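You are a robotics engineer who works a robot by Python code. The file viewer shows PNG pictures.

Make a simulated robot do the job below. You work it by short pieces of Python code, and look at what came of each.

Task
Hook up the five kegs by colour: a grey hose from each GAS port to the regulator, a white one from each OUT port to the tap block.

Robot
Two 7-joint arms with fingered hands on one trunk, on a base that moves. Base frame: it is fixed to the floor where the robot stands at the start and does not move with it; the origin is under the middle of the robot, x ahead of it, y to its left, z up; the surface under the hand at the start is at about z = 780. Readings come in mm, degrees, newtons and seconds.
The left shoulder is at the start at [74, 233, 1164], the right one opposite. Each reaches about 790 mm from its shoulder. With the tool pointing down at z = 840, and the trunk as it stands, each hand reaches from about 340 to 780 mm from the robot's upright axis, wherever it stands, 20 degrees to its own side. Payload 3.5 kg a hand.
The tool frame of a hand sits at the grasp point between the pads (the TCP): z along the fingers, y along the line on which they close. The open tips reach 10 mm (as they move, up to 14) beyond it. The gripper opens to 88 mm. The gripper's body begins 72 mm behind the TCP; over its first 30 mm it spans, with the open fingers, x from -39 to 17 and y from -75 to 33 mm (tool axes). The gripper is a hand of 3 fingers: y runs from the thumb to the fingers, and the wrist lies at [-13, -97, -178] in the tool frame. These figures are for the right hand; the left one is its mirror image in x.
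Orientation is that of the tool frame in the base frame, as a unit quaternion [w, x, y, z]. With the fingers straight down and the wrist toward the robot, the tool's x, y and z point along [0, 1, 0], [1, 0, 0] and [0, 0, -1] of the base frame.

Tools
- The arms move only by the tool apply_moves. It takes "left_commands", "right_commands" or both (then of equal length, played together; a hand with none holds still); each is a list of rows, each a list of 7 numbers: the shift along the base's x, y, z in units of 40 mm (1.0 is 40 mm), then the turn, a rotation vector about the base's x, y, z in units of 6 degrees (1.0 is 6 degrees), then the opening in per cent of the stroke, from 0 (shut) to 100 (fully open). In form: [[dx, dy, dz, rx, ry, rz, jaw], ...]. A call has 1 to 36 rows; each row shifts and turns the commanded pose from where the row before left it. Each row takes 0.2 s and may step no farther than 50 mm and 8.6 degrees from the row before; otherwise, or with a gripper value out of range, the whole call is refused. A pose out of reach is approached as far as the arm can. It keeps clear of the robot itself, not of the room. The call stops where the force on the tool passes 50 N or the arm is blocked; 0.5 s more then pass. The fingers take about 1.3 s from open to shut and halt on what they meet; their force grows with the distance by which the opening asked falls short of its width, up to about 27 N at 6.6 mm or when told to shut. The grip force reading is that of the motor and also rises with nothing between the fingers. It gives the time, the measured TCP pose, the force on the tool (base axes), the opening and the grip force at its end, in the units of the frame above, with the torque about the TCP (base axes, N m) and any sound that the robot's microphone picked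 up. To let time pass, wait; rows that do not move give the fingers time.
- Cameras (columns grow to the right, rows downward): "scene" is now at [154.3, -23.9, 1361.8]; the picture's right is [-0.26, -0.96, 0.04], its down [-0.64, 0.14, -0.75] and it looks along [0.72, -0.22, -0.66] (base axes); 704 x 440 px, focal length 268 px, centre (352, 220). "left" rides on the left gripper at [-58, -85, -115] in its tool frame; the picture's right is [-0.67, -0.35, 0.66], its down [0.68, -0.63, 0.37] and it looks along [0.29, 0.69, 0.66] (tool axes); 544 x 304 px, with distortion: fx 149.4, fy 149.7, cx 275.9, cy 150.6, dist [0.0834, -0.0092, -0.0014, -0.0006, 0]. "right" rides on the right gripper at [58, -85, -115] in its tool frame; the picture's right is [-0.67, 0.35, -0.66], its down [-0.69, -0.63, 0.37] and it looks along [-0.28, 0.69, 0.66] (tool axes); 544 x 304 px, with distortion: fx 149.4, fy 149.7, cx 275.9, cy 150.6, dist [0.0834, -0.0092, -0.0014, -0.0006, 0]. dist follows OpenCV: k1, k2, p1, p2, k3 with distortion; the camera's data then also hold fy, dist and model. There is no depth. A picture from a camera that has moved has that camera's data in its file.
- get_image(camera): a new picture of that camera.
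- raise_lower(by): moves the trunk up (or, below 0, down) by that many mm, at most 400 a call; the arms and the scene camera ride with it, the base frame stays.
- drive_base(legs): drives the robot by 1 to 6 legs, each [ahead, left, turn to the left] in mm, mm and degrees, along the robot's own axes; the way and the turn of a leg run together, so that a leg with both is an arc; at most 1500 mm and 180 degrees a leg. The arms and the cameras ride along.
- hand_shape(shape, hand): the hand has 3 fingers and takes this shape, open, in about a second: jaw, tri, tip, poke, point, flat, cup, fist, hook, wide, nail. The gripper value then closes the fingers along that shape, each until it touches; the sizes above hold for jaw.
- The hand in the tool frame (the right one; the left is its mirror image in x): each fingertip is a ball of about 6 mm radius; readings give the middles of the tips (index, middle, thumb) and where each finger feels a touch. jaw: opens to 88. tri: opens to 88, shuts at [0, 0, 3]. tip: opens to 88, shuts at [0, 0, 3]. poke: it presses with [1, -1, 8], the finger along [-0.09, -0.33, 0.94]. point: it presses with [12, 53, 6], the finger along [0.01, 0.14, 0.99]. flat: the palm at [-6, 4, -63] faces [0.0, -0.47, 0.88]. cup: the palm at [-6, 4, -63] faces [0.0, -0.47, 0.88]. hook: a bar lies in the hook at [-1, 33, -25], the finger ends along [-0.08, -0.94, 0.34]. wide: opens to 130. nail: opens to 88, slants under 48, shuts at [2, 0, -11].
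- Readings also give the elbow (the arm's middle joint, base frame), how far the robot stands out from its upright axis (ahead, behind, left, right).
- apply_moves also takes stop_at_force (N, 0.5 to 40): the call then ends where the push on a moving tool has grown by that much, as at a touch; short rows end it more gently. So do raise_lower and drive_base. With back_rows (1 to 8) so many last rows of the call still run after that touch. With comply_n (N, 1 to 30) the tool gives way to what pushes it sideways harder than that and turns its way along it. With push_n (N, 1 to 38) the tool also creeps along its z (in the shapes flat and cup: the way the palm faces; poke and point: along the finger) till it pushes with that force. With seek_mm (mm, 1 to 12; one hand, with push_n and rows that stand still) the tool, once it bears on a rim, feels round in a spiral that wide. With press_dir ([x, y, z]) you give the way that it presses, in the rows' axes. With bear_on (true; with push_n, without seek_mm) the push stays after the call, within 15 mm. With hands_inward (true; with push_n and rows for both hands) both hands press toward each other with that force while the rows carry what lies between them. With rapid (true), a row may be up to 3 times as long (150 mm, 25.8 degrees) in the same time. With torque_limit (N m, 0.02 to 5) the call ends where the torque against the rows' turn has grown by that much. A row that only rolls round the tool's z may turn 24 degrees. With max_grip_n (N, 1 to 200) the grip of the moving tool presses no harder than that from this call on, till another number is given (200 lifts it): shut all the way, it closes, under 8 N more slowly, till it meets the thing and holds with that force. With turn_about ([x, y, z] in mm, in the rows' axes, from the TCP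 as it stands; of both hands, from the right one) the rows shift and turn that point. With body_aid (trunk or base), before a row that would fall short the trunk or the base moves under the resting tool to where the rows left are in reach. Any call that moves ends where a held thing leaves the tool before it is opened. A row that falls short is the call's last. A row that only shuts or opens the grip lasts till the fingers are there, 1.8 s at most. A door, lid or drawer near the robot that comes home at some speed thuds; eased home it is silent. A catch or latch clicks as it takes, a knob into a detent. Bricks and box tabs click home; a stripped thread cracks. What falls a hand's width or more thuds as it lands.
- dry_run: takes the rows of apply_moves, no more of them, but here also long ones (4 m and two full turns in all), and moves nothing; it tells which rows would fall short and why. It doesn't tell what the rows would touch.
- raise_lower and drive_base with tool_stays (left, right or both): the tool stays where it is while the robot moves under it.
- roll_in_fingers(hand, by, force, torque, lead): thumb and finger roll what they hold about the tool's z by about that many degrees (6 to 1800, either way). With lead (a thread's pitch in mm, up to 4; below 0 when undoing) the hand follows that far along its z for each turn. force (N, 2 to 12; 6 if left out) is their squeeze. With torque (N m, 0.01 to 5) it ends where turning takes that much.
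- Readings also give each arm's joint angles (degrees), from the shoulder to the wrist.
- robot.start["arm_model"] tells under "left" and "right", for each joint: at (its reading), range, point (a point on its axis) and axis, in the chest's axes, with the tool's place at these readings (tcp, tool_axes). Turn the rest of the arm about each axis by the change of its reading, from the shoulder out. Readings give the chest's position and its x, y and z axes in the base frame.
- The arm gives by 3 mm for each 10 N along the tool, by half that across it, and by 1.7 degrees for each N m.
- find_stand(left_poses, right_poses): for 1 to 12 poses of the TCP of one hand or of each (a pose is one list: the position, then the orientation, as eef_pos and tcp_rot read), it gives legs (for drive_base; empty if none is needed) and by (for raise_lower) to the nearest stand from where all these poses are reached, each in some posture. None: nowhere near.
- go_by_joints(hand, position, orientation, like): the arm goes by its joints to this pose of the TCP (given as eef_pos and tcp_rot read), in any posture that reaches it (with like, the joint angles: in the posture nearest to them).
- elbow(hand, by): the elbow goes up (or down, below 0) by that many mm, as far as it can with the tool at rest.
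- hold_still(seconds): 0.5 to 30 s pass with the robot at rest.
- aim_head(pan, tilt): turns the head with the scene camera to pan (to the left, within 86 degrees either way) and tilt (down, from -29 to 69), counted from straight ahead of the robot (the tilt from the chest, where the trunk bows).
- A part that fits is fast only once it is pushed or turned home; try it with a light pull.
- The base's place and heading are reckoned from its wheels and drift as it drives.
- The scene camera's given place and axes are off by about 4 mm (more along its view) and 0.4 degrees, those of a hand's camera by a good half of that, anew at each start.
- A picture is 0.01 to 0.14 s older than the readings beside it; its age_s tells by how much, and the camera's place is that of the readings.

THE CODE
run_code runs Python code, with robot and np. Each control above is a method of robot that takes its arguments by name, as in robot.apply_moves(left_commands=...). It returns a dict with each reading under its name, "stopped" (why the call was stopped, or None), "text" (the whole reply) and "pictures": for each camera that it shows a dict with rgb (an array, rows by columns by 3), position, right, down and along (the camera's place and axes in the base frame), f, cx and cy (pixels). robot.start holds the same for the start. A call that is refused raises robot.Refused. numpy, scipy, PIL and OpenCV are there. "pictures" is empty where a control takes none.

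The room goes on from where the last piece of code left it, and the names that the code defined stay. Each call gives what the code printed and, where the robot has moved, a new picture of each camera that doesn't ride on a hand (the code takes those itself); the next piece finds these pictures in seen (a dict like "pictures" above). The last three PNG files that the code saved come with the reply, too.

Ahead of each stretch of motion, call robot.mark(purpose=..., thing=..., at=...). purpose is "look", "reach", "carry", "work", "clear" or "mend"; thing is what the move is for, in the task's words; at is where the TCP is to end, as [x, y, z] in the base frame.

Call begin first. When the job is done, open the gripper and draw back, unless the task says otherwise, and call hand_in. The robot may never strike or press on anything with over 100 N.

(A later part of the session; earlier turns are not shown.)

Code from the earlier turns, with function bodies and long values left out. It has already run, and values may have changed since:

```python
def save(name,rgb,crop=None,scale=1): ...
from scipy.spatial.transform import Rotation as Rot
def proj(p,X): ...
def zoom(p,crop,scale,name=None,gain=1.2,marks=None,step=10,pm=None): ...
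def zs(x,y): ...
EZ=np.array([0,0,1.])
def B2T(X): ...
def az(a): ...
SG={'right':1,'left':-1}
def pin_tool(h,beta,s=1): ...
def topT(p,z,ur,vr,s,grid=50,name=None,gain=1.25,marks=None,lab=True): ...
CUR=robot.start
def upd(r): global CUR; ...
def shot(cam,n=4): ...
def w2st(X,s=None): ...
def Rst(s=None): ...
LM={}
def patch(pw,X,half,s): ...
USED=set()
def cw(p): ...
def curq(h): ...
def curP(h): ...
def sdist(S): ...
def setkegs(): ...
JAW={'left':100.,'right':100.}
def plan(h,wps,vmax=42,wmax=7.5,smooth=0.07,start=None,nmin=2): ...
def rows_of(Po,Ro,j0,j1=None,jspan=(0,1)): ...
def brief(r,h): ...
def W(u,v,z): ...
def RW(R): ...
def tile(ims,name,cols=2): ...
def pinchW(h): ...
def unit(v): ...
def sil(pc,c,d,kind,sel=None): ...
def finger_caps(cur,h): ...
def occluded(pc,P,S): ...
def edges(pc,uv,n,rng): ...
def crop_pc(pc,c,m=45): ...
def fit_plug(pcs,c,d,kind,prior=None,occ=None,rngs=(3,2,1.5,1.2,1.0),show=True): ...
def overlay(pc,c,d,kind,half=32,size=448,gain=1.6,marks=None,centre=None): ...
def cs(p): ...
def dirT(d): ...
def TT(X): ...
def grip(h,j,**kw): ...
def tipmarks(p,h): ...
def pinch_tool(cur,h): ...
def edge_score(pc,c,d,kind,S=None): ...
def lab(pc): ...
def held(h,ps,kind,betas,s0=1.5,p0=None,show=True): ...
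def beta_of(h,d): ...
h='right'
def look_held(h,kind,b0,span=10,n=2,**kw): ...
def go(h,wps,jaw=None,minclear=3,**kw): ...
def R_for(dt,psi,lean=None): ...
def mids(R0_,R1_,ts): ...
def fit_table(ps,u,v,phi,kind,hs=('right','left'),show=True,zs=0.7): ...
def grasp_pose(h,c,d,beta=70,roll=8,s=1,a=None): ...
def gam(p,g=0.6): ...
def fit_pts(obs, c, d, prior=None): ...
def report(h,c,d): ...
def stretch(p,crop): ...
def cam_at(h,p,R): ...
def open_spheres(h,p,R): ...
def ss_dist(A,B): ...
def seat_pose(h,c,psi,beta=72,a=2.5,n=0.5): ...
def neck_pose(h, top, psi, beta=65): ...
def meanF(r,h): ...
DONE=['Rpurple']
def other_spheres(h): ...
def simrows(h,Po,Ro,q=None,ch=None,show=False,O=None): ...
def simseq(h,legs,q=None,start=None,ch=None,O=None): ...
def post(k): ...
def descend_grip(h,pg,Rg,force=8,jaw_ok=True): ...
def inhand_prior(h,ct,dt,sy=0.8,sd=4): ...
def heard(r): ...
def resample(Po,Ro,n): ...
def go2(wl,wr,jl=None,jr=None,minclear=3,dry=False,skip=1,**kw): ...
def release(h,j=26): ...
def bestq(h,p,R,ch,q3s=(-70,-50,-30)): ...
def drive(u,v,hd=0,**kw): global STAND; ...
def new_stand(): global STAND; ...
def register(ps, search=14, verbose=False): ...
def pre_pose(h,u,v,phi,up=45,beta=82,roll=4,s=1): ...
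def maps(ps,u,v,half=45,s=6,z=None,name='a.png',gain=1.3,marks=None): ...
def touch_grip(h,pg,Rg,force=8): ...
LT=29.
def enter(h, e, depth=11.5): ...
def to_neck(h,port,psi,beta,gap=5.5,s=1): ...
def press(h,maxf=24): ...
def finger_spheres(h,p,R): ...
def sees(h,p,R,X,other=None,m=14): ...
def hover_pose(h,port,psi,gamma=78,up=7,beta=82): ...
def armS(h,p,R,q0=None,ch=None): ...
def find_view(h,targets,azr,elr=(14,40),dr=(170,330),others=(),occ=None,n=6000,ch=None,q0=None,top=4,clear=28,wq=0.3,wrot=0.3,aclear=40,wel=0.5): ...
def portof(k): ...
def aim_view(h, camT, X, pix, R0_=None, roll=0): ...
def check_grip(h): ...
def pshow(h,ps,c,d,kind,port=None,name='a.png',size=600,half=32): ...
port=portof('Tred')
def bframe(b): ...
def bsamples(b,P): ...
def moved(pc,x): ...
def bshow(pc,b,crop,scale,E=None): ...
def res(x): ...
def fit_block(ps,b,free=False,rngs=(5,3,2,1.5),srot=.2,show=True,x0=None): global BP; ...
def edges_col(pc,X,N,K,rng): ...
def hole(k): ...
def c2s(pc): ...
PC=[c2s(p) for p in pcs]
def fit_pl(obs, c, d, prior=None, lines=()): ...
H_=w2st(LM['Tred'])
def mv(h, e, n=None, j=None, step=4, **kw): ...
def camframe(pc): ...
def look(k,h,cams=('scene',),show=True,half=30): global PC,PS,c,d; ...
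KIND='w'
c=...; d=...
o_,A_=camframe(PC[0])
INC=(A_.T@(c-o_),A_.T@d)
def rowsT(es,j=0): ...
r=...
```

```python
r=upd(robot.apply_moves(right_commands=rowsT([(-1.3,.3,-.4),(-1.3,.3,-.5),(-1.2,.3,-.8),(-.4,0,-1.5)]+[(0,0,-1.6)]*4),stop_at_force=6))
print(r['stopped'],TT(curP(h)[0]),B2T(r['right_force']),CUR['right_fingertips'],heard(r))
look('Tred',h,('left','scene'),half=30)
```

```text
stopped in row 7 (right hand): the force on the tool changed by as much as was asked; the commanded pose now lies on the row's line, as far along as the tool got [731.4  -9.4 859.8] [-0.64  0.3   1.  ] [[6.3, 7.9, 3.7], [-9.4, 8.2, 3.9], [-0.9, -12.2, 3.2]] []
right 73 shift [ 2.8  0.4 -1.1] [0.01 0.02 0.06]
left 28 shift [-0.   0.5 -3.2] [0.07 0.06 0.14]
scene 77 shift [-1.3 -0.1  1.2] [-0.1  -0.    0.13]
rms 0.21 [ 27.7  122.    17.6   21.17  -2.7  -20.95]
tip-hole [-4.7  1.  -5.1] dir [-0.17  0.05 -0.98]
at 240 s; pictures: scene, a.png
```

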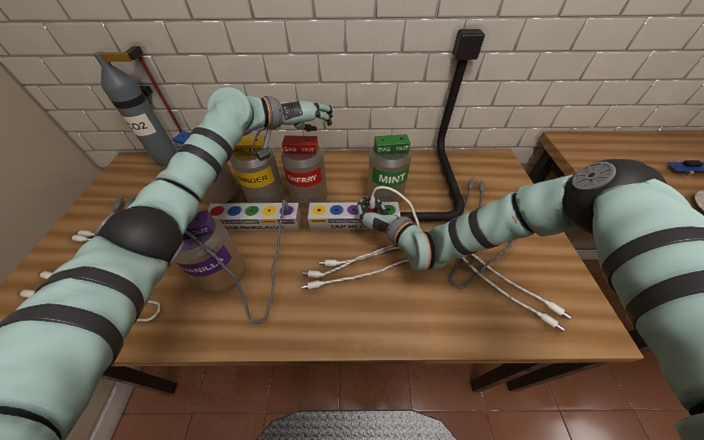

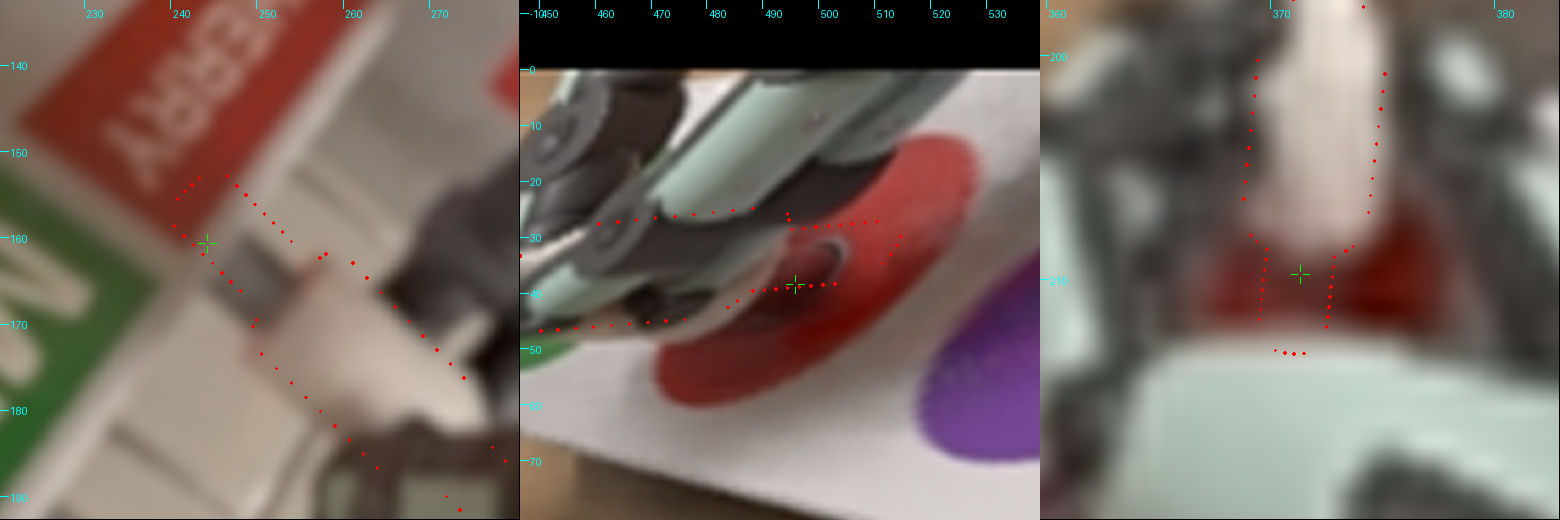

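```python
print(simrows(h,np.array([curP(h)[0]-6*EZ]),Rot.from_matrix([curP(h)[1]])))
r=upd(robot.apply_moves(right_commands=rowsT([(0,0,-1.3)]*5),stop_at_force=10,comply_n=1,max_grip_n=9))
print(r['stopped'],TT(curP(h)[0]),B2T(r['right_force']),B2T(r['right_ft_torque']),CUR['right_fingertips'],heard(r))
look('Tred',h,('left','scene'),half=30)
```

```text
{'qend': array([  91.,   33., -125.,   86.,  -28.,  -63.,   88.]), 'err': 0.0, 'marg': 22, 'clear': (13, 'table', 9)}
None [731.  -10.  854.8] [-1.22  0.72  6.9 ] [ 0.01 -0.08 -0.02] [[4.5, 7.4, 4.9], [-9.3, 8.0, 3.3], [-2.5, -10.9, 2.9]] []
right 73 shift [ 1.6  1.  -1. ] [ 0.05 -0.01  0.06]
left 30 shift [ 1.5 -1.7 -3. ] [-0.1   0.13  0.21]
scene 77 shift [-0.7 -0.   0.2] [-0.02 -0.03  0.05]
rms 0.24 [ 27.7  122.    17.6   21.17  -2.7  -20.95]
tip-hole [ -5.5   1.3 -10.1] dir [-0.18  0.05 -0.98]
at 241 s; pictures: scene, a.png
```

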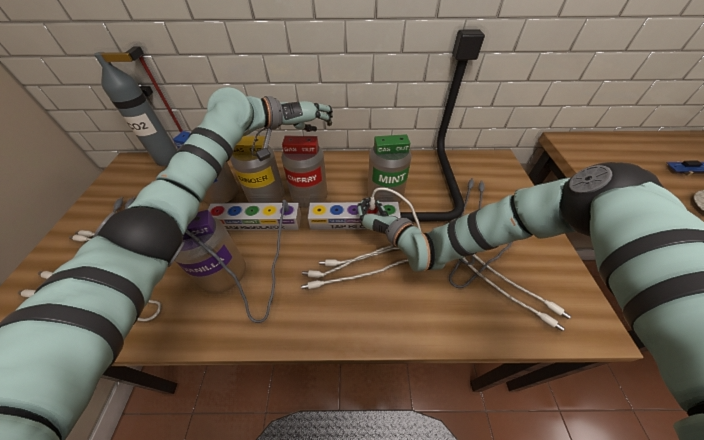

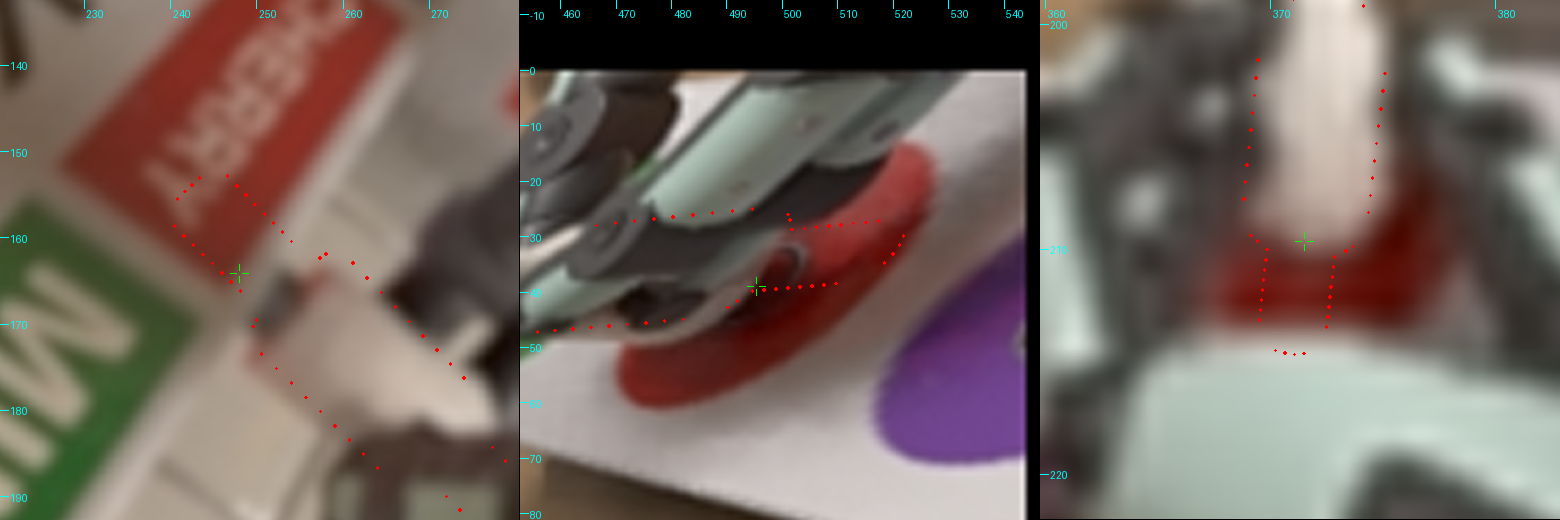

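```python
pb=curP(h)[0]
for n in (6,2,2):
    r=upd(robot.apply_moves(right_commands=rowsT([(0,0,-1.4)]*n),stop_at_force=16,comply_n=1,max_grip_n=13))
    print(r['stopped'],B2T(curP(h)[0]-pb),B2T(r['right_force']),B2T(r['right_ft_torque']),CUR['right_fingertips'],heard(r))
    if heard(r) or r['stopped'] or (curP(h)[0]-pb)[2]<-7.5 or abs(B2T(r['right_ft_torque'])[1])>.5: break
look('Tred',h,('left','scene'),half=30)
```

```text
None [ 0.08  1.52 -4.8 ] [-1.91 -0.6  15.5 ] [ 0.09 -0.1   0.  ] [[4.0, 8.0, 3.7], [-8.7, 8.9, 3.4], [-4.2, -11.1, 2.7]] []
None [-1.24  0.18 -8.1 ] [-1.74  0.96 14.5 ] [ 0.08 -0.07 -0.04] [[4.0, 8.0, 3.7], [-8.7, 8.9, 3.4], [-6.9, -11.5, 1.1]] []
right 69 shift [ 1.6  1.5 -1.7] [ 0.03 -0.02  0.04]
left 27 shift [-0.6  0.8 -0.5] [0.02 0.01 0.06]
scene 76 shift [-1.   0.   0.5] [-0.01 -0.04  0.04]
rms 0.19 [ 27.7  122.    17.6   21.17  -2.7  -20.95]
tip-hole [ -6.2   2.2 -18.1] dir [-0.18  0.05 -0.98]
at 244 s; pictures: scene, a.png
```

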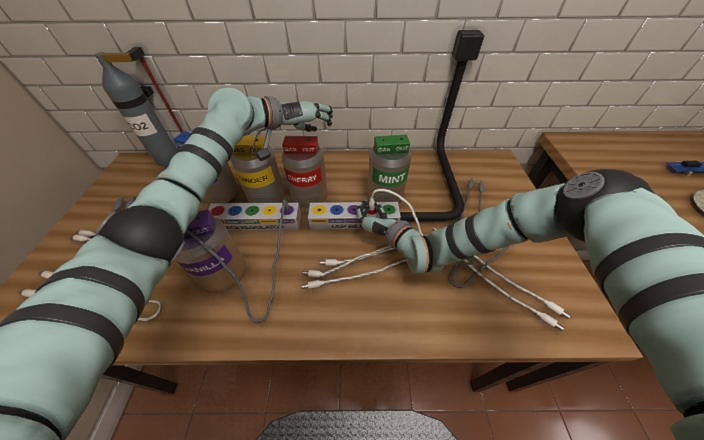

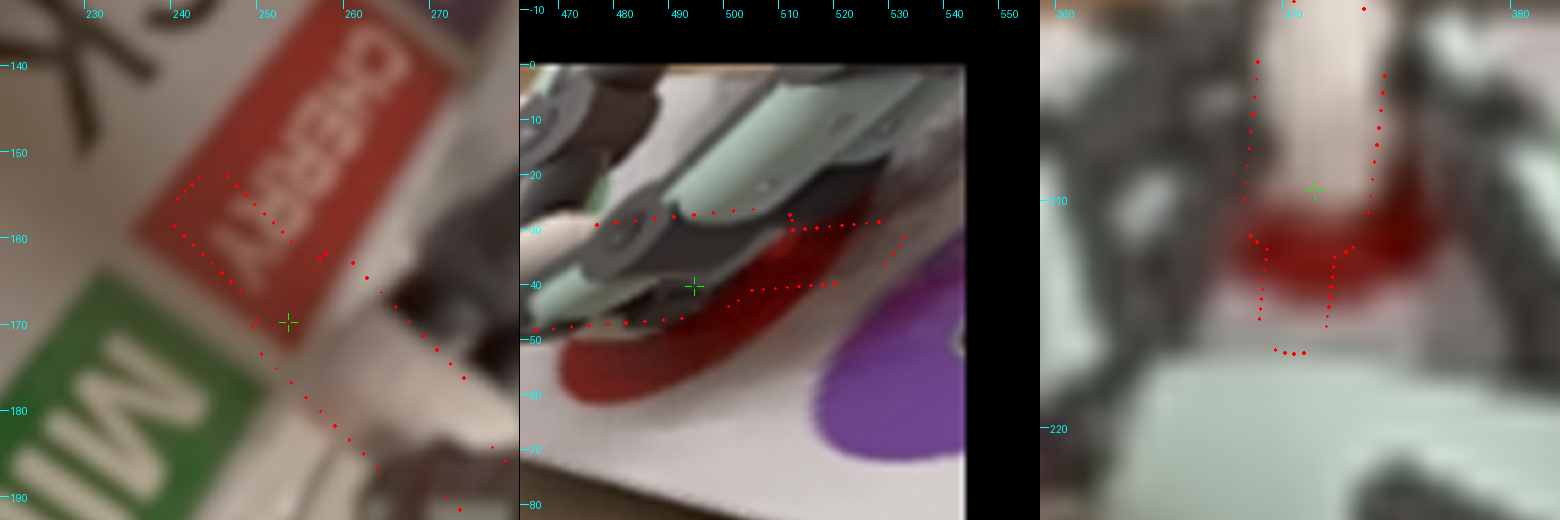

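```python
robot.mark(purpose='work',thing='press the white plug home in the cherry (red) tap port',at=[float(x) for x in port+np.array([0,0,25])])
# port as the arm reads it here: the pinch now lies on the plug's axis
pp,RR=curP(h); ft=np.array(CUR['right_fingertips']); ax=pp+RR@np.array([0,-1.3,3.]); print(B2T(ax-port))
pn=to_neck(h,port+W(-1,0,0)-W(0,0,0),0,68)
ok=press(h); print(ok)
```

```text
[-1.74 -2.8  16.68]
neck off [ 1.61 -1.38 -6.12] None
shut [[5.6, 9.1, 2.5], [-8.5, 9.2, 1.7], [-0.4, -6.4, 0.9]] [[6.2, 5.7, 2.0], None, [1.6, -4.2, 0.9]]
False F [-0.31 -1.18 18.9 ] moved [-1.46 -0.96 -8.7 ] ['heard: snap']
True
at 249 s; pictures: scene
```

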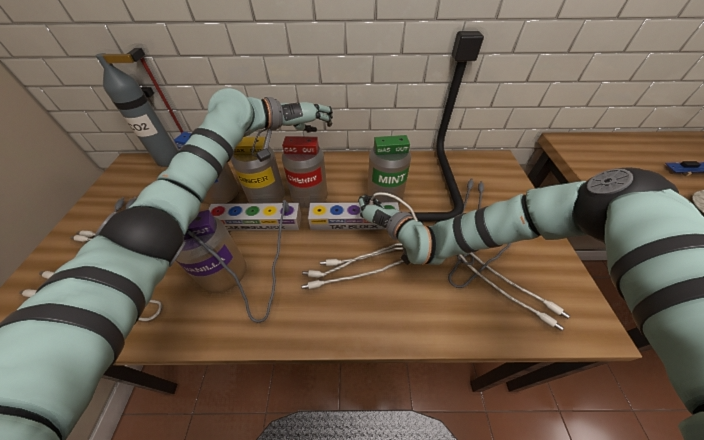

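```python
DONE.append('Tred'); USED=list(set(list(USED)+['Tred'])); EXTRA=[post(k) for k in DONE]
Sa=shot('scene',8); Ra=shot('right'); La=shot('left')
topT(cw(gam(Sa,.8)),786,(480,800),(-330,200),2.6,name='a.png',grid=20)
save('b.png',gam(La,.8)['rgb'],scale=2)
```

```text
at 249 s; pictures: a.png, b.png
```

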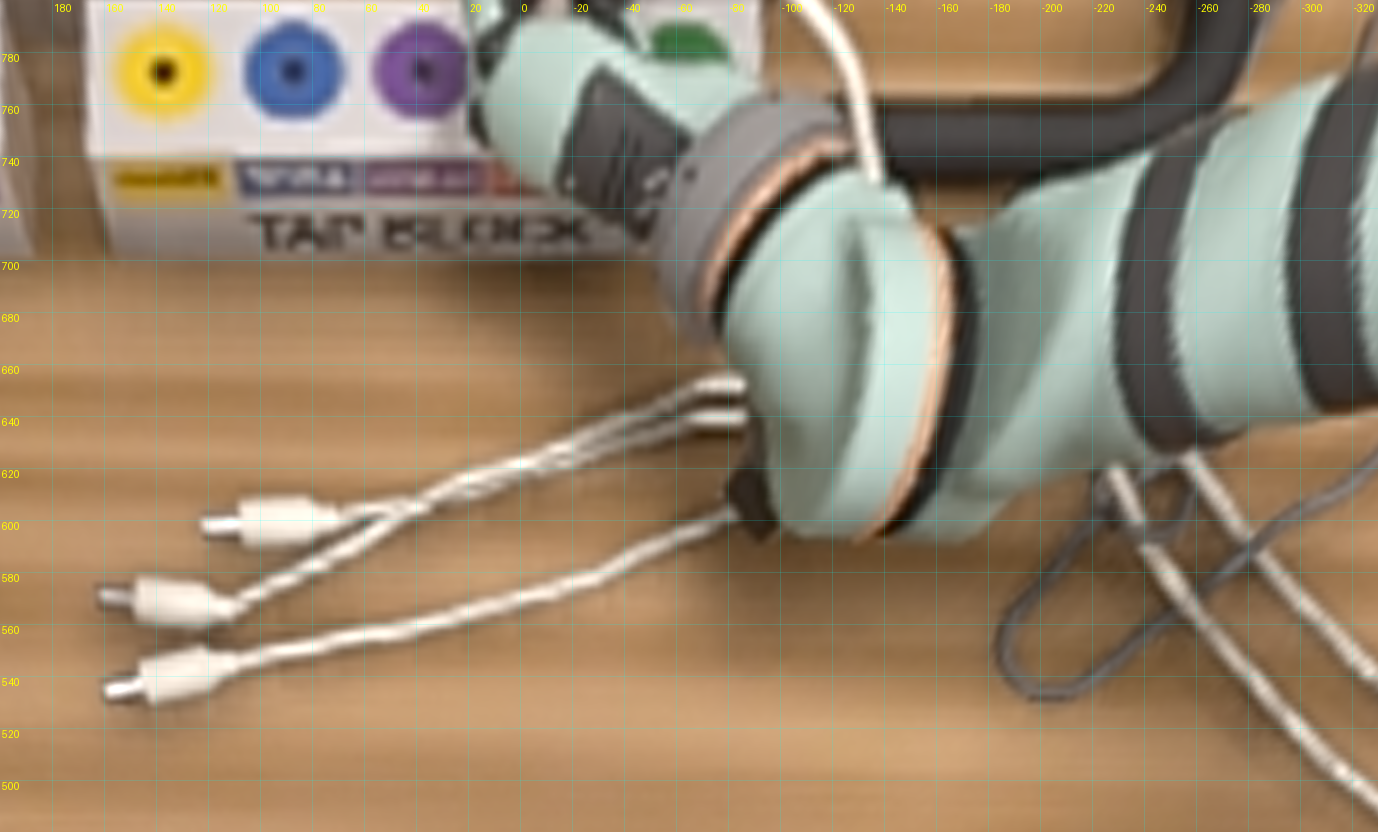

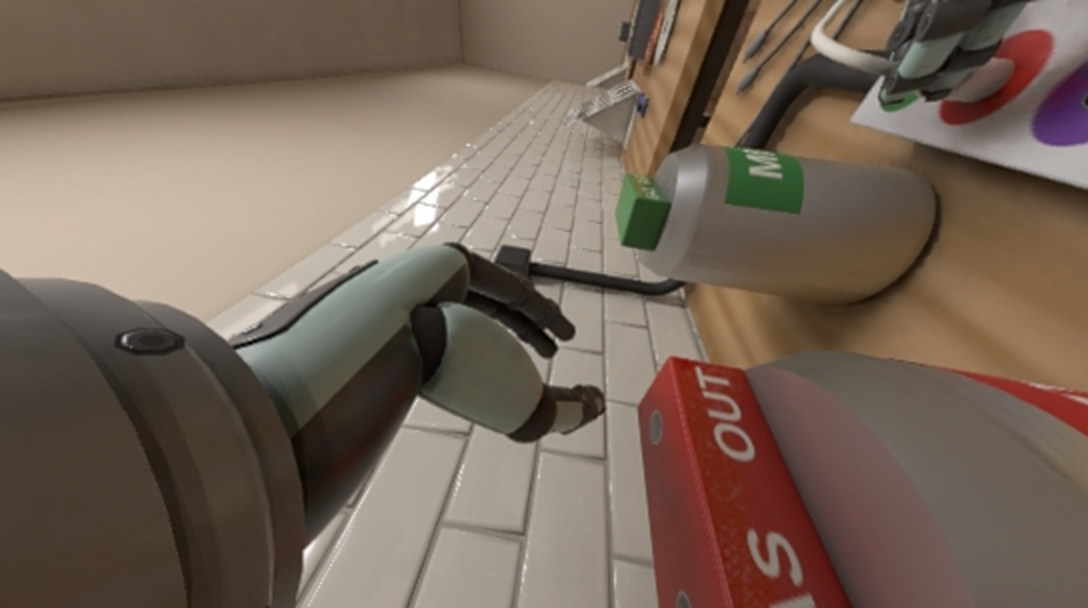

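```python
def leave(h,wps,jaw=25,back=38,up=12,dry=False,**kw):
    pp,RR=curP(h); b=RR[:,2].copy(); b[2]=min(b[2],-.25); b=unit(b)
    w=[(pp+np.array([0,0,7])-b*back,RR)]+wps
    if dry: return simseq(h,[('leave',w)],start=(pp+np.array([0,0,7]),RR))
    release(h,jaw+1); JAW[h]=jaw+1
    return go(h,w,**kw)
pp,RR=curP(h); pre,Rp=pre_pose(h,569,134,85,up=32,beta=88,roll=2)
m=mids(RR,Rp,[.35,.8]); wps=[(W(665,20,905),m[0]),(W(590,115,880),m[1]),(pre,Rp)]
leave(h,wps,dry=True)
robot.mark(purpose='reach',thing='white hose plug for the vanilla (purple) tap port',at=[float(x) for x in pre])
r=leave(h,wps,jaw=25)
Ra=shot('right'); Sa=shot('scene')
c,d=fit_table([Ra],569,134,85,'w'); pshow(h,[Ra],c,d,'w',size=600,half=60)
```

```text
leave 16 {'qend': array([  71.,   10.,  -75.,   89.,   59., -111.,  132.]), 'err': 0.0, 'marg': 30, 'clear': (28, 'post2', 0)}
t 254.7 stop=None | T [568.6 132.7 821. ] F [0.  0.  0.6] w 21.5 gf 0.0 q [  71   10  -75   91   60 -113  134] || right joints allow a turn about the tool's z of: [40.0, -80.0]
fit [(28, 0.73)] sd [0.7 1.  0.7 2.5 1.7]
plug [567.5 133.  787.9] (79.7, -0.0)
at 255 s; pictures: scene, a.png
```

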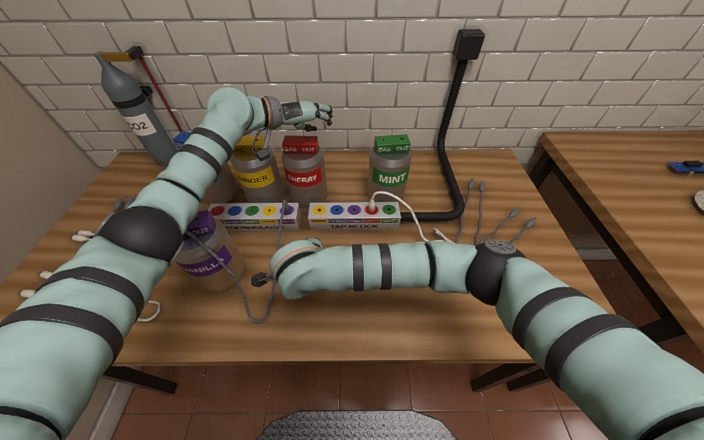

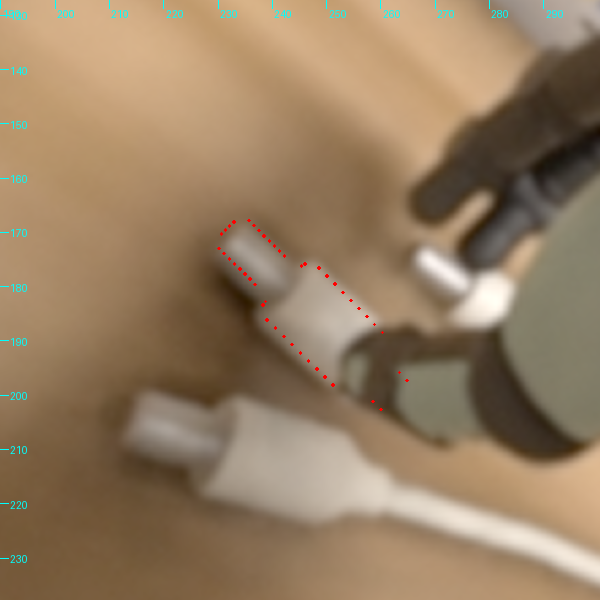

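```python
def pick(h,c,d,force=6,beta=88,roll=2,a=3.5,side=0):
    pg,Rg,ct,dt=grasp_pose(h,c,d,beta=beta,roll=roll,a=a); pg=pg+side*unit(Rg[:,1]*np.array([1,1,0]))
    go(h,[(pg+np.array([0,0,20]),Rg),(pg+np.array([0,0,8]),Rg)],vmax=14,minclear=-99,check=False)
    off=curP(h)[0]-pg; off[2]=0
    r=go(h,[(pg+np.array([0,0,-5]),Rg)],vmax=2.5,stop_at_force=2.5,smooth=0,minclear=-99,check=False)
    off=B2T(curP(h)[0]-pg); print('off',off)
    if off[2]>3.5: raise RuntimeError('stopped high')
    grip(h,0,push_n=3,press_dir=[0,0,-1],max_grip_n=force); print('off',B2T(curP(h)[0]-pg),CUR[h+'_fingertips'])
    return ct,dt
d=Rst().T@az(81.5)
robot.mark(purpose='reach',thing='white hose plug for the vanilla (purple) tap port',at=[float(x) for x in c])
ct,dt=pick(h,c,d,side=1.5)
check_grip(h)
port=portof('Tpurple'); p0,R0_=curP(h)
ph,Rh=hover_pose(h,port,3,gamma=79,up=9,beta=88)
m=mids(R0_,Rh,[.05,.45,.85])
wps=[(p0+np.array([0,0,25]),m[0]),(p0*.7+ph*.3+np.array([0,0,55]),m[1]),(p0*.25+ph*.75+np.array([0,0,30]),m[2]),(ph,Rh)]
robot.mark(purpose='carry',thing='white hose plug to the vanilla (purple) tap port',at=[float(x) for x in ph])
r=go(h,wps,vmax=28,wmax=6.5); print(CUR['right_fingertips'])
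def first(k,h,cams=('scene',),ct=(1.5,-1,3),beta=88,half=34):
    global PS,PC,c,d,H_,INC
    PS=[shot(h)]+[shot(x) for x in cams]; pcs,E=fit_block(PS,k[0],rngs=(3,2,1.3)); PC=[c2s(p) for p in pcs]; H_=w2st(LM[k])
    pp,RR=curP(h); pc0=cs(PS[0]); o0,A0=camframe(pc0); o_,A_=camframe(PC[0])
    c=o_+A_@A0.T@(pp+RR@(np.array(ct)*np.array([SG[h],1,1]))-o0); d=A_@A0.T@RR@pin_tool(h,beta)
    zs(half)
def zs(half=34,name='a.png',size=600,off=12,over=False):
    ims=[]
    for p in PC:
        X=c+off*d; u,v=proj(p,X)[0]; s=np.linalg.norm(proj(p,X+unit(np.cross(d,X-p['position'])))[0]-[u,v]); w=round(half*s*(1.3 if p['cam']=='scene' else 1)*.8); u=round(u); v=round(v)
        ims.append(zoom(gam(p,.9 if p['cam']=='scene' else .8),(u-w,v-w,u+w,v+w),size/(2*w),gain=1.05 if p['cam']=='scene' else 1.35,step=2 if w<17 else 5,pm=proj(p,H_)))
        print(p['cam'],'hole',proj(p,H_)[0].round(1),'tip',proj(p,c+LT*d)[0].round(1),'face',proj(p,c+13*d)[0].round(1),'rear',proj(p,c-24*d)[0].round(1))
    tile(ims,name,len(ims))
first('Tpurple',h,('scene','left'))
```

```text
t 255.8 stop=None | T [568.3 130.8 798.5] F [ 0.2  0.2 -0.3] w 21.5 gf 0.1 q [  69    8  -76   87   57 -113  136] || right joints allow a turn about the tool's z of: [40.0, -80.0]
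t 257.6 stop=stopped in row 6 (right hand): the force on the tool changed by as much as was asked; the commanded pose now lies on the row's line, as far along as the tool got | T [569.7 131.3 790.9] F [-0.5  1.  -0.5] w 22.0 gf 0.1 q [  68    8  -77   86   56 -111  135] || right joints allow a turn about the tool's z of: [40.0, -80.0] ; stopped in row 6 (right hand): the force on the tool changed by as much as was asked; the commanded pose now lies on the row's line, as far along as the tool got
off [0.56 0.24 0.43]
t 259.2 stop=None | T [570.2 130.5 791.5] F [-0.8  0.   5. ] w 10.5 gf 5.4 q [  68    8  -77   86   56 -110  135] || right_touch: [[5.1, 6.8, 2.6], [-8.4, 7.2, 2.8], [1.2, -10.8, 5.3]] ; right joints allow a turn about the tool's z of: [40.0, -80.0]
off [ 1.1  -0.63  1.03] [[5.0, 9.1, 3.8], [-8.1, 10.0, 2.6], [0.4, -13.4, 1.7]]
t 264.3 stop=None | T [736.   39.5 865.9] F [ 0.2 -0.3 -0.6] w 9.3 gf 6.5 q [  95   28 -125   85  -25  -59   88] || right_touch: [[5.3, 7.0, 2.5], [-9.4, 6.9, 3.0], [1.6, -8.0, 2.4]] ; right joints allow a turn about the tool's z of: [110.0, -60.0]
[[5.0, 9.1, 3.8], [-9.8, 12.0, 2.6], [-0.6, -12.1, 3.2]]
right 72 shift [ 1.5  1.3 -0.3] [-0.02  0.04  0.  ]
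scene 56 shift [-0.6  0.3  0.1] [ 0.04 -0.04 -0.02]
left 25 shift [-1.1 -2.7 -3.4] [-0.12  0.07  0.24]
rms 0.19 [ 27.7  122.    17.6   21.17  -2.7  -20.95]
right hole [238.4 158.4] tip [244.2 161.5] face [256.1 171.9] rear [281.1 194. ]
scene hole [354.2 209.6] tip [353.4 207.7] face [353.4 202.8] rear [353.2 191.1]
left hole [557.8  42.8] tip [548.9  44.3] face [520.2  46.1] rear [458.5  50.3]
at 264 s; pictures: scene, a.png
```

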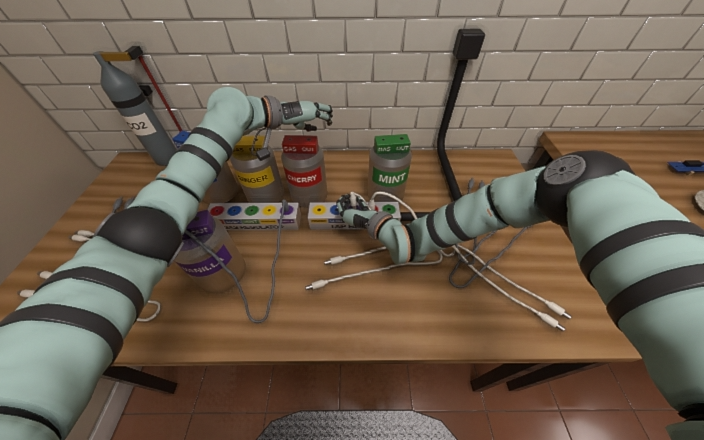

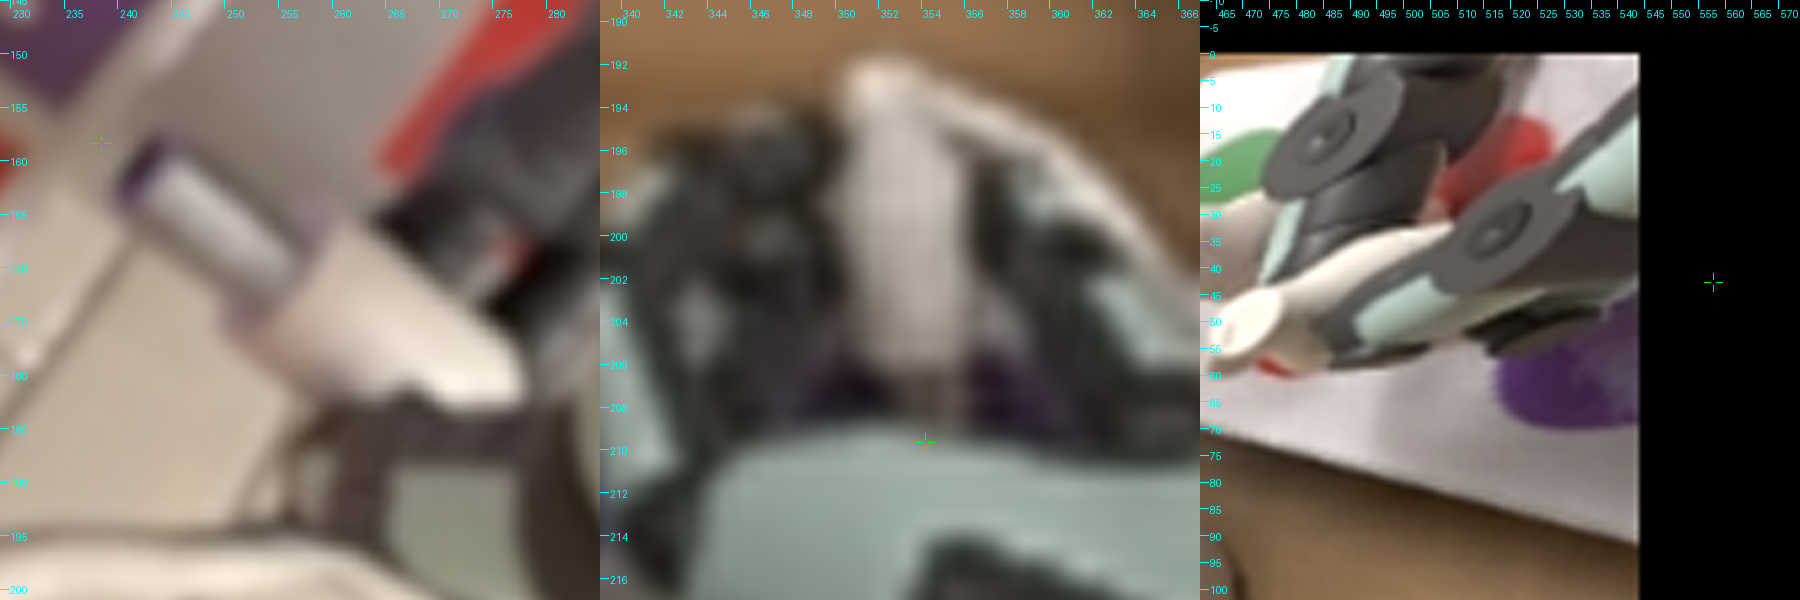

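```python
def solve(tip,face,rear=None,lines=(),axis=None,more=(),show=True,prior=True):
    global c,d,INC
    obs=[(PC[0],LT,tip,.4),(PC[0],13,face,.5)]+([(PC[1],-24,rear,np.array([.3,.8]))] if rear else [])+list(more)
    ln=[(PC[1],uv,.28) for uv in lines]+([(PC[0],axis,1.)] if axis else [])
    c0,d0=c,d; pp,RR=curP(h)
    c,d=fit_pl(obs,c,d,lines=ln,prior=(lambda c,d:np.r_[RR.T@(c-c0)/np.array([5,2,3]),(RR.T@(d-d0))[1]/.12]) if prior else None)
    print('beta %.0f'%beta_of(h,d),'dir',B2T(d).round(2),'tip-hole',B2T(c+LT*d-H_).round(1),'body-hole',B2T(c-H_).round(1))
    o_,A_=camframe(PC[0]); INC=(A_.T@(c-o_),A_.T@d)
    if show: tile([overlay(gam(p,.8),c,d,KIND,size=440,marks=[H_],centre=c+8*d,gain=1.2,half=38) for p in PC],'a.png',len(PC))
solve((242.6,161.0),(254.7,169.9),(352.2,192.7),[(353,199),(353.3,204),(353.75,207.5)],(262,175.3),more=[(PC[2],-24,(468.5,49.7),3)])
```

```text
res [-0.7 -0.7  0.7  0.8 -0.1 -0.6 -0.6 -0.6 -0.4  0.3 -0.   0.2] tip sd [1.1 0.7 0.3]
beta 87 dir [-0.14 -0.08 -0.99] tip-hole [0.7 0.9 4.3] body-hole [ 4.6  3.1 32.9]
at 264 s; pictures: a.png
```

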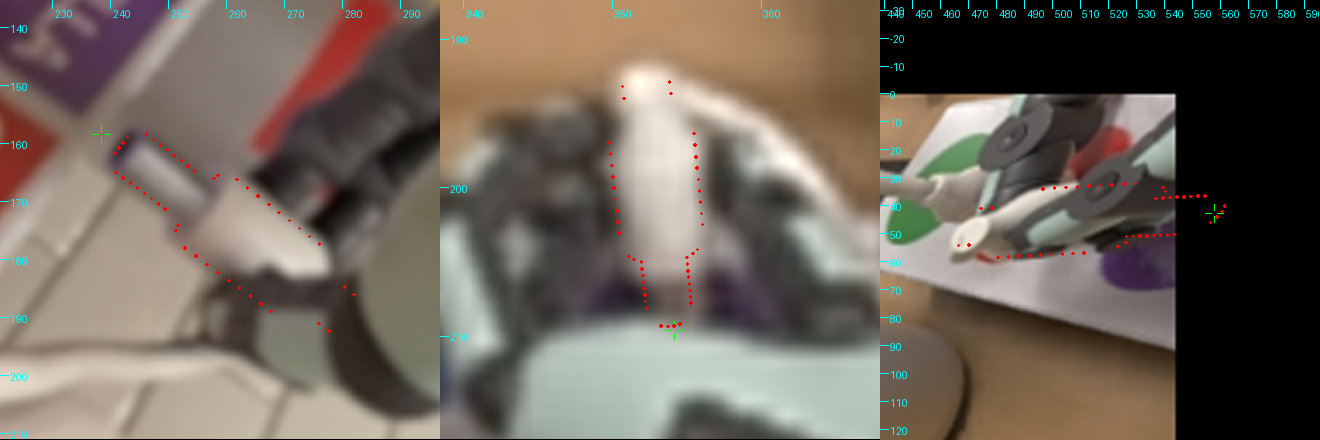

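```python
def mouth(h,depth=3.0,f=3):
    e=-B2T(c+LT*d-H_); dd=B2T(d); n=max(1,int(np.ceil((-e[2]-1.5)/2.2))); n=max(n,int(np.ceil(np.hypot(*e[:2])/2.5)))
    es=[(e[0]/n,e[1]/n,min(0,e[2]+1.5)/n)]*n+[(0,0,-1.5)]+[(dd[0]*depth/2,dd[1]*depth/2,-depth/2)]*2
    r=upd(robot.apply_moves(**{h+'_commands':rowsT(es)},stop_at_force=f)); print('stop' if r['stopped'] else 'ok',TT(curP(h)[0]).round(1),B2T(r[h+'_force']),CUR[h+'_fingertips'])
robot.mark(purpose='work',thing='white hose plug into the vanilla (purple) tap port',at=[float(x) for x in H_+np.array([0,0,20])])
mouth(h); look('Tpurple',h,('scene',),half=28)
```

```text
stop [734.8  38.9 862.6] [0.44 1.12 1.2 ] [[5.0, 9.1, 3.8], [-9.7, 11.5, 3.6], [-0.6, -12.1, 3.2]]
right 69 shift [ 1.6  0.3 -0.6] [-0.01  0.02  0.06]
scene 61 shift [-0.5  0.3 -0.3] [ 0.07 -0.07 -0.07]
rms 0.16 [ 27.7  122.    17.6   21.17  -2.7  -20.95]
tip-hole [0.6 0.6 0.2] dir [-0.13 -0.08 -0.99]
at 266 s; pictures: scene, a.png
```

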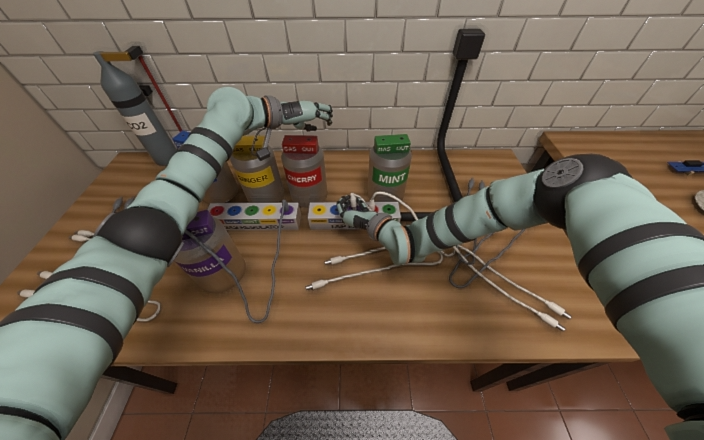

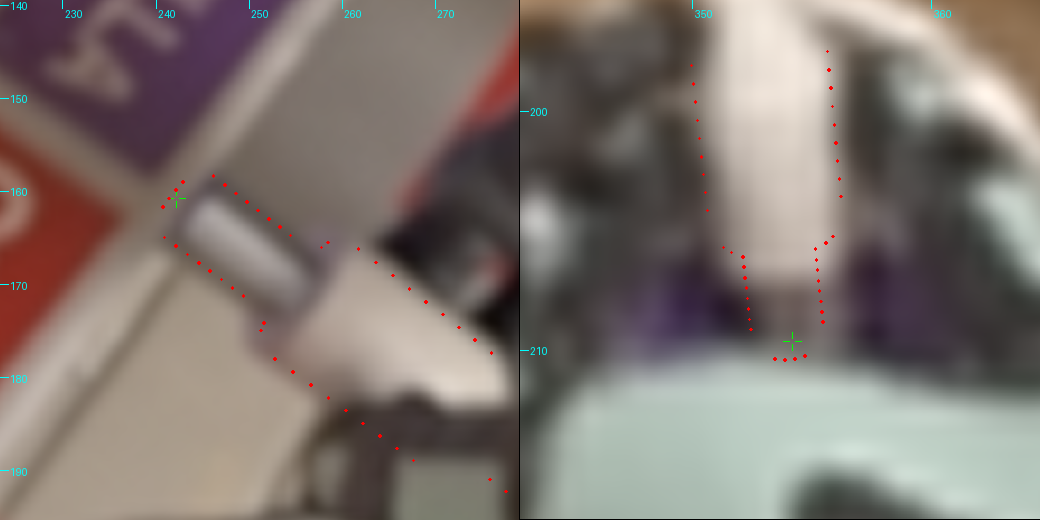

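```python
r=upd(robot.apply_moves(right_commands=rowsT([(-.6,-.7,.6),(-.4,-.4,0),(0,0,-1.4),(-.2,-.1,-1.4),(-.3,-.2,-1.4)]),stop_at_force=3.5)); print(r['stopped'] is not None,TT(curP(h)[0]),B2T(r['right_force']),CUR['right_fingertips'])
look('Tpurple',h,('scene',),half=28)
```

```text
True [733.7  37.6 862.1] [-0.2   1.42  2.6 ] [[5.0, 9.1, 3.8], [-9.7, 11.5, 3.6], [-0.6, -12.1, 3.2]]
right 70 shift [ 0.1  0.8 -1.5] [0.05 0.02 0.04]
scene 63 shift [-0.9  0.3  0.1] [ 0.06 -0.06 -0.07]
rms 0.17 [ 27.7  122.    17.6   21.17  -2.7  -20.95]
tip-hole [-0.  -0.6  0.3] dir [-0.13 -0.08 -0.99]
at 267 s; pictures: scene, a.png
```

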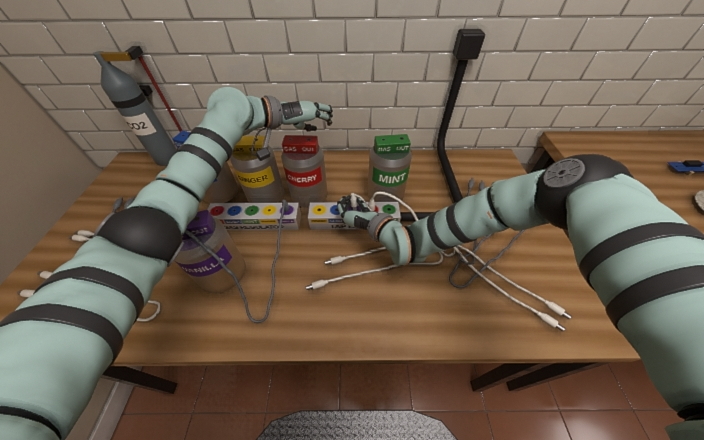

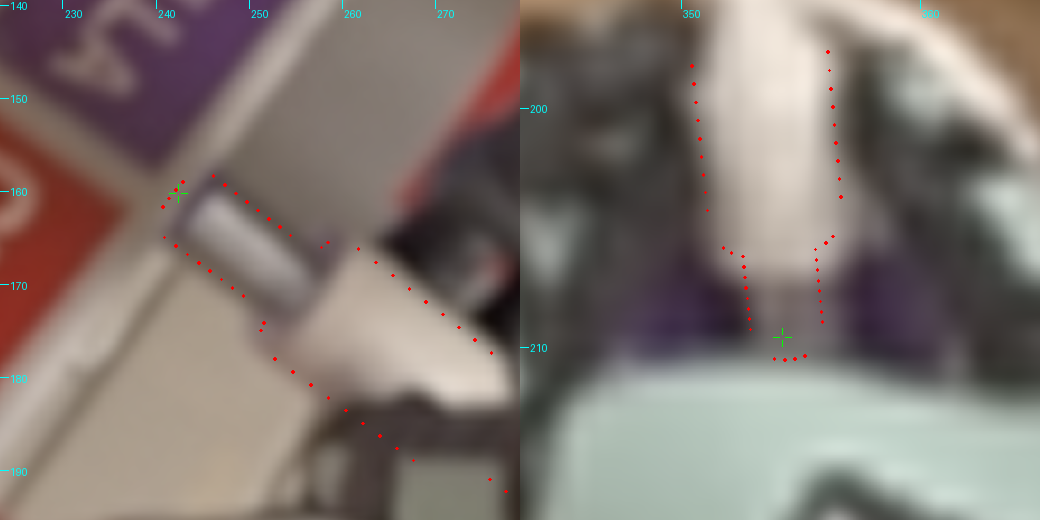

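```python
S_=shot('scene',16); g=S_['rgb']; print(proj(PC[1],H_))
np.set_printoptions(linewidth=200)
print('x',np.arange(348,362)+.5)
for y in range(201,212): print(y+.5,g[y,348:362,1].round(0).astype(int), g[y,348:362,2].round(0).astype(int))
r=upd(robot.hold_still(seconds=0.6)); print(B2T(meanF(r,h)))
L_=shot('left'); zoom(gam(L_,.7),(470,10,544,80),9,name='b.png',gain=1.3)
```

```text
[[354.24 209.6 ]]
x [348.5 349.5 350.5 351.5 352.5 353.5 354.5 355.5 356.5 357.5 358.5 359.5 360.5 361.5]
201.5 [ 40  24  50 110 139 151 157 148  81  31  35  43  44  29] [ 37  22  46 103 130 141 147 139  75  27  33  40  41  25]
202.5 [ 31  34  41  94 130 149 160 144  99  44  36  46  36  34] [ 30  32  38  87 121 139 150 135  93  40  34  45  34  32]
203.5 [ 32  34  34  78 118 139 153 136 106  68  38  42  46  52] [ 32  33  31  72 109 129 143 128 100  65  37  41  45  50]
204.5 [ 32  32  39  75 110 136 141 130 108  74  54  27  33  41] [ 32  31  37  70 102 126 131 122 102  72  54  28  32  39]
205.5 [ 34  33  35  70 106 129 133 134 110  63  55  30  28  34] [ 35  35  36  66  99 119 124 127 106  64  59  33  29  33]
206.5 [ 35  28  24  57 102 115 123 124  82  33  29  32  29  33] [ 38  34  30  58  98 108 116 119  83  39  38  38  31  33]
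207.5 [32 25 21 22 45 76 74 71 45 20 24 30 34 30] [39 36 32 29 46 73 70 71 50 31 38 41 39 32]
208.5 [34 26 24 17 25 67 65 66 49 23 24 32 37 30] [47 42 40 28 30 68 64 68 56 35 39 45 45 33]
209.5 [35 27 30 23 29 61 66 70 53 22 22 29 35 42] [50 44 45 33 32 61 65 71 58 32 34 42 44 45]
210.5 [61 61 73 76 83 89 88 82 66 45 32 29 38 58] [70 69 78 78 81 85 84 80 65 48 38 36 43 60]
211.5 [131 138 143 148 152 153 152 148 139 120  95  77  68  74] [129 135 138 142 145 146 144 142 133 116  93  76  67  72]
[0.4  1.33 1.94]
at 268 s; pictures: scene, b.png
```

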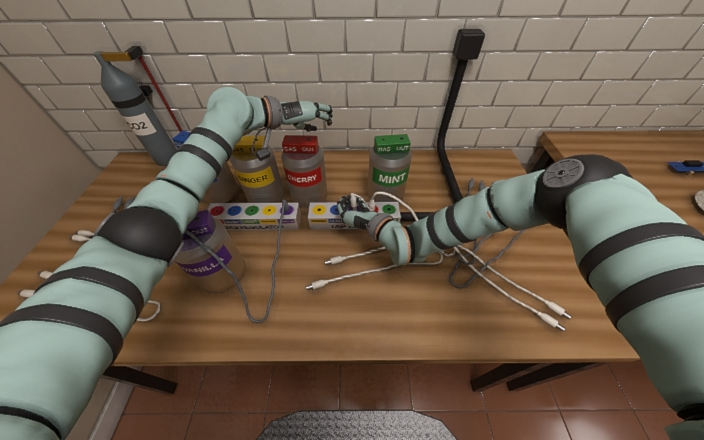

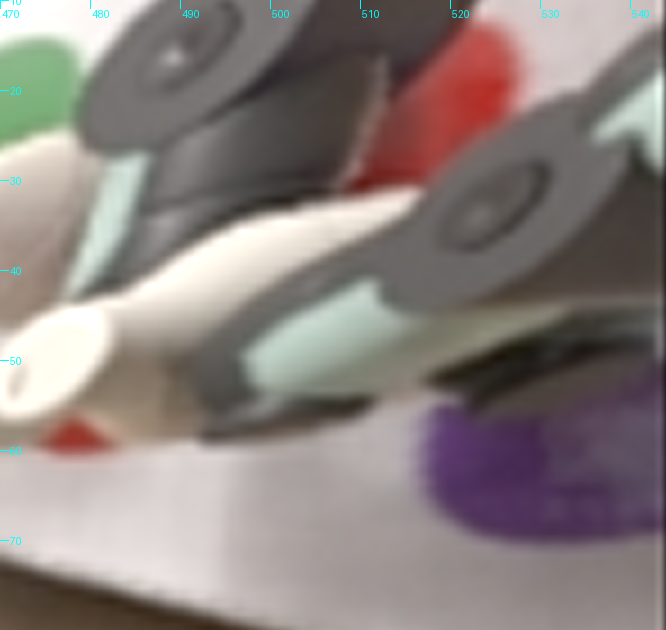

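```python
r=upd(robot.apply_moves(right_commands=rowsT([(.5,.8,.3),(.3,.6,0),(0,0,-1.2),(0,0,-1.2),(-.2,-.1,-1.2)]),stop_at_force=4.5)); print(r['stopped'] is not None,TT(curP(h)[0]),B2T(r['right_force']),CUR['right_fingertips'])
look('Tpurple',h,('scene',),half=28)
g=PS[1]['rgb']
for y in range(205,212): print(y+.5,g[y,348:362,1].round(0).astype(int))
```

```text
True [734.1  40.  860.6] [0.87 1.39 2.  ] [[4.4, 9.3, 3.8], [-9.7, 11.5, 3.6], [-1.2, -11.7, 2.6]]
right 72 shift [ 0.5 -0.2 -1.6] [ 0.06 -0.    0.03]
scene 64 shift [-0.9  0.3  0.1] [ 0.07 -0.06 -0.07]
rms 0.18 [ 27.7  122.    17.6   21.17  -2.7  -20.95]
tip-hole [ 1.3  1.4 -1.2] dir [-0.13 -0.08 -0.99]
205.5 [ 36  42  47  82 121 138 144 123  69  42  41  31  32  35]
206.5 [ 36  26  26  64 107 124 120  98  40  19  28  25  30  34]
207.5 [30 21 21 25 49 64 66 64 32 17 22 25 28 33]
208.5 [30 21 22 18 32 56 60 68 45 22 25 25 28 30]
209.5 [33 30 32 29 29 58 63 72 54 22 22 30 41 29]
210.5 [66 70 76 86 83 85 81 84 66 36 27 28 36 27]
211.5 [136 141 146 152 152 152 150 140 129 100  83  66  66  56]
at 270 s; pictures: scene, a.png
```

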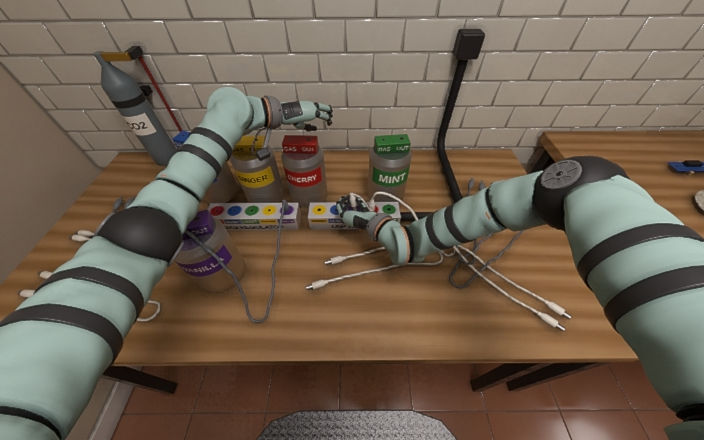

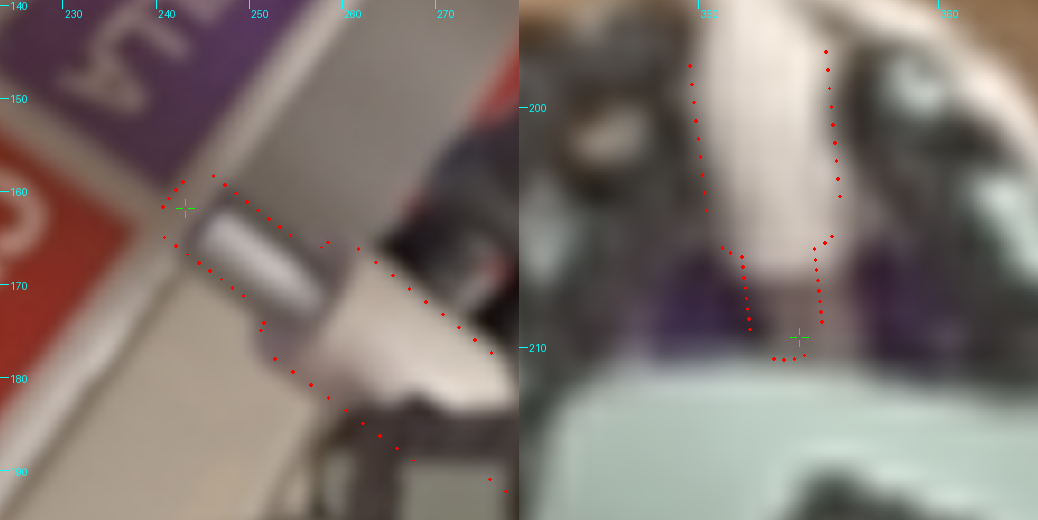

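```python
robot.mark(purpose='mend',thing='white hose plug at the vanilla (purple) tap port',at=[float(x) for x in curP(h)[0]+3*EZ])
mv(h,(0,0,3.2),n=2)
look('Tpurple',h,('scene',),show=False)
zs(26,off=18)
def prof(p,y0,y1,x0,x1,ch=1):
    g=p['rgb']; print('x    ',np.arange(x0,x1)+.5)
    for y in range(y0,y1): print(y+.5,g[y,x0:x1,ch].round(0).astype(int))
prof(PS[1],198,211,348,360)
r=upd(robot.hold_still(seconds=0.5)); print(B2T(meanF(r,h)))
```

```text
ok [735.2  38.9 862. ] F [-0.8 -1.2  0.9] [[4.4, 9.3, 3.8], [-9.7, 11.5, 3.6], [-1.2, -11.7, 2.6]] []
right 69 shift [-0.3  1.1 -1.7] [-0.02  0.04  0.1 ]
scene 61 shift [-0.5  0.4 -0.2] [ 0.06 -0.06 -0.07]
rms 0.18 [ 27.7  122.    17.6   21.17  -2.7  -20.95]
tip-hole [0.2 1.  0.9] dir [-0.13 -0.08 -0.99]
right hole [241.1 160.7] tip [242.3 160.7] face [255.1 170.3] rear [281.5 190.4]
scene hole [354.2 209.6] tip [353.8 209.3] face [353.3 204.7] rear [352.2 193.3]
x     [348.5 349.5 350.5 351.5 352.5 353.5 354.5 355.5 356.5 357.5 358.5 359.5]
198.5 [ 35  56 115 157 169 175 184 140  56  49 106 114]
199.5 [ 49  78 116 153 167 173 171 110  39  42  90 142]
200.5 [ 38  46 102 141 156 163 160  98  34  32  46  68]
201.5 [ 49  38  82 131 148 162 154 116  47  31  44  37]
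202.5 [ 40  36  64 117 141 156 150 139  70  38  45  44]
203.5 [ 36  31  57 102 130 150 152 139  80  51  38  41]
204.5 [ 35  39  54  91 127 145 149 126  80  60  42  33]
205.5 [ 42  44  48  83 118 139 148 121  71  42  50  33]
206.5 [ 38  28  29  68 110 129 130 100  40  20  36  29]
207.5 [32 26 24 29 49 64 68 68 26 17 28 32]
208.5 [38 22 20 14 26 50 57 72 39 20 26 30]
209.5 [43 42 45 51 52 64 64 77 46 20 24 28]
210.5 [ 92 108 118 134 132 121 104  99  70  56  42  34]
[-0.08  0.26 -0.36]
at 271 s; pictures: scene, a.png
```

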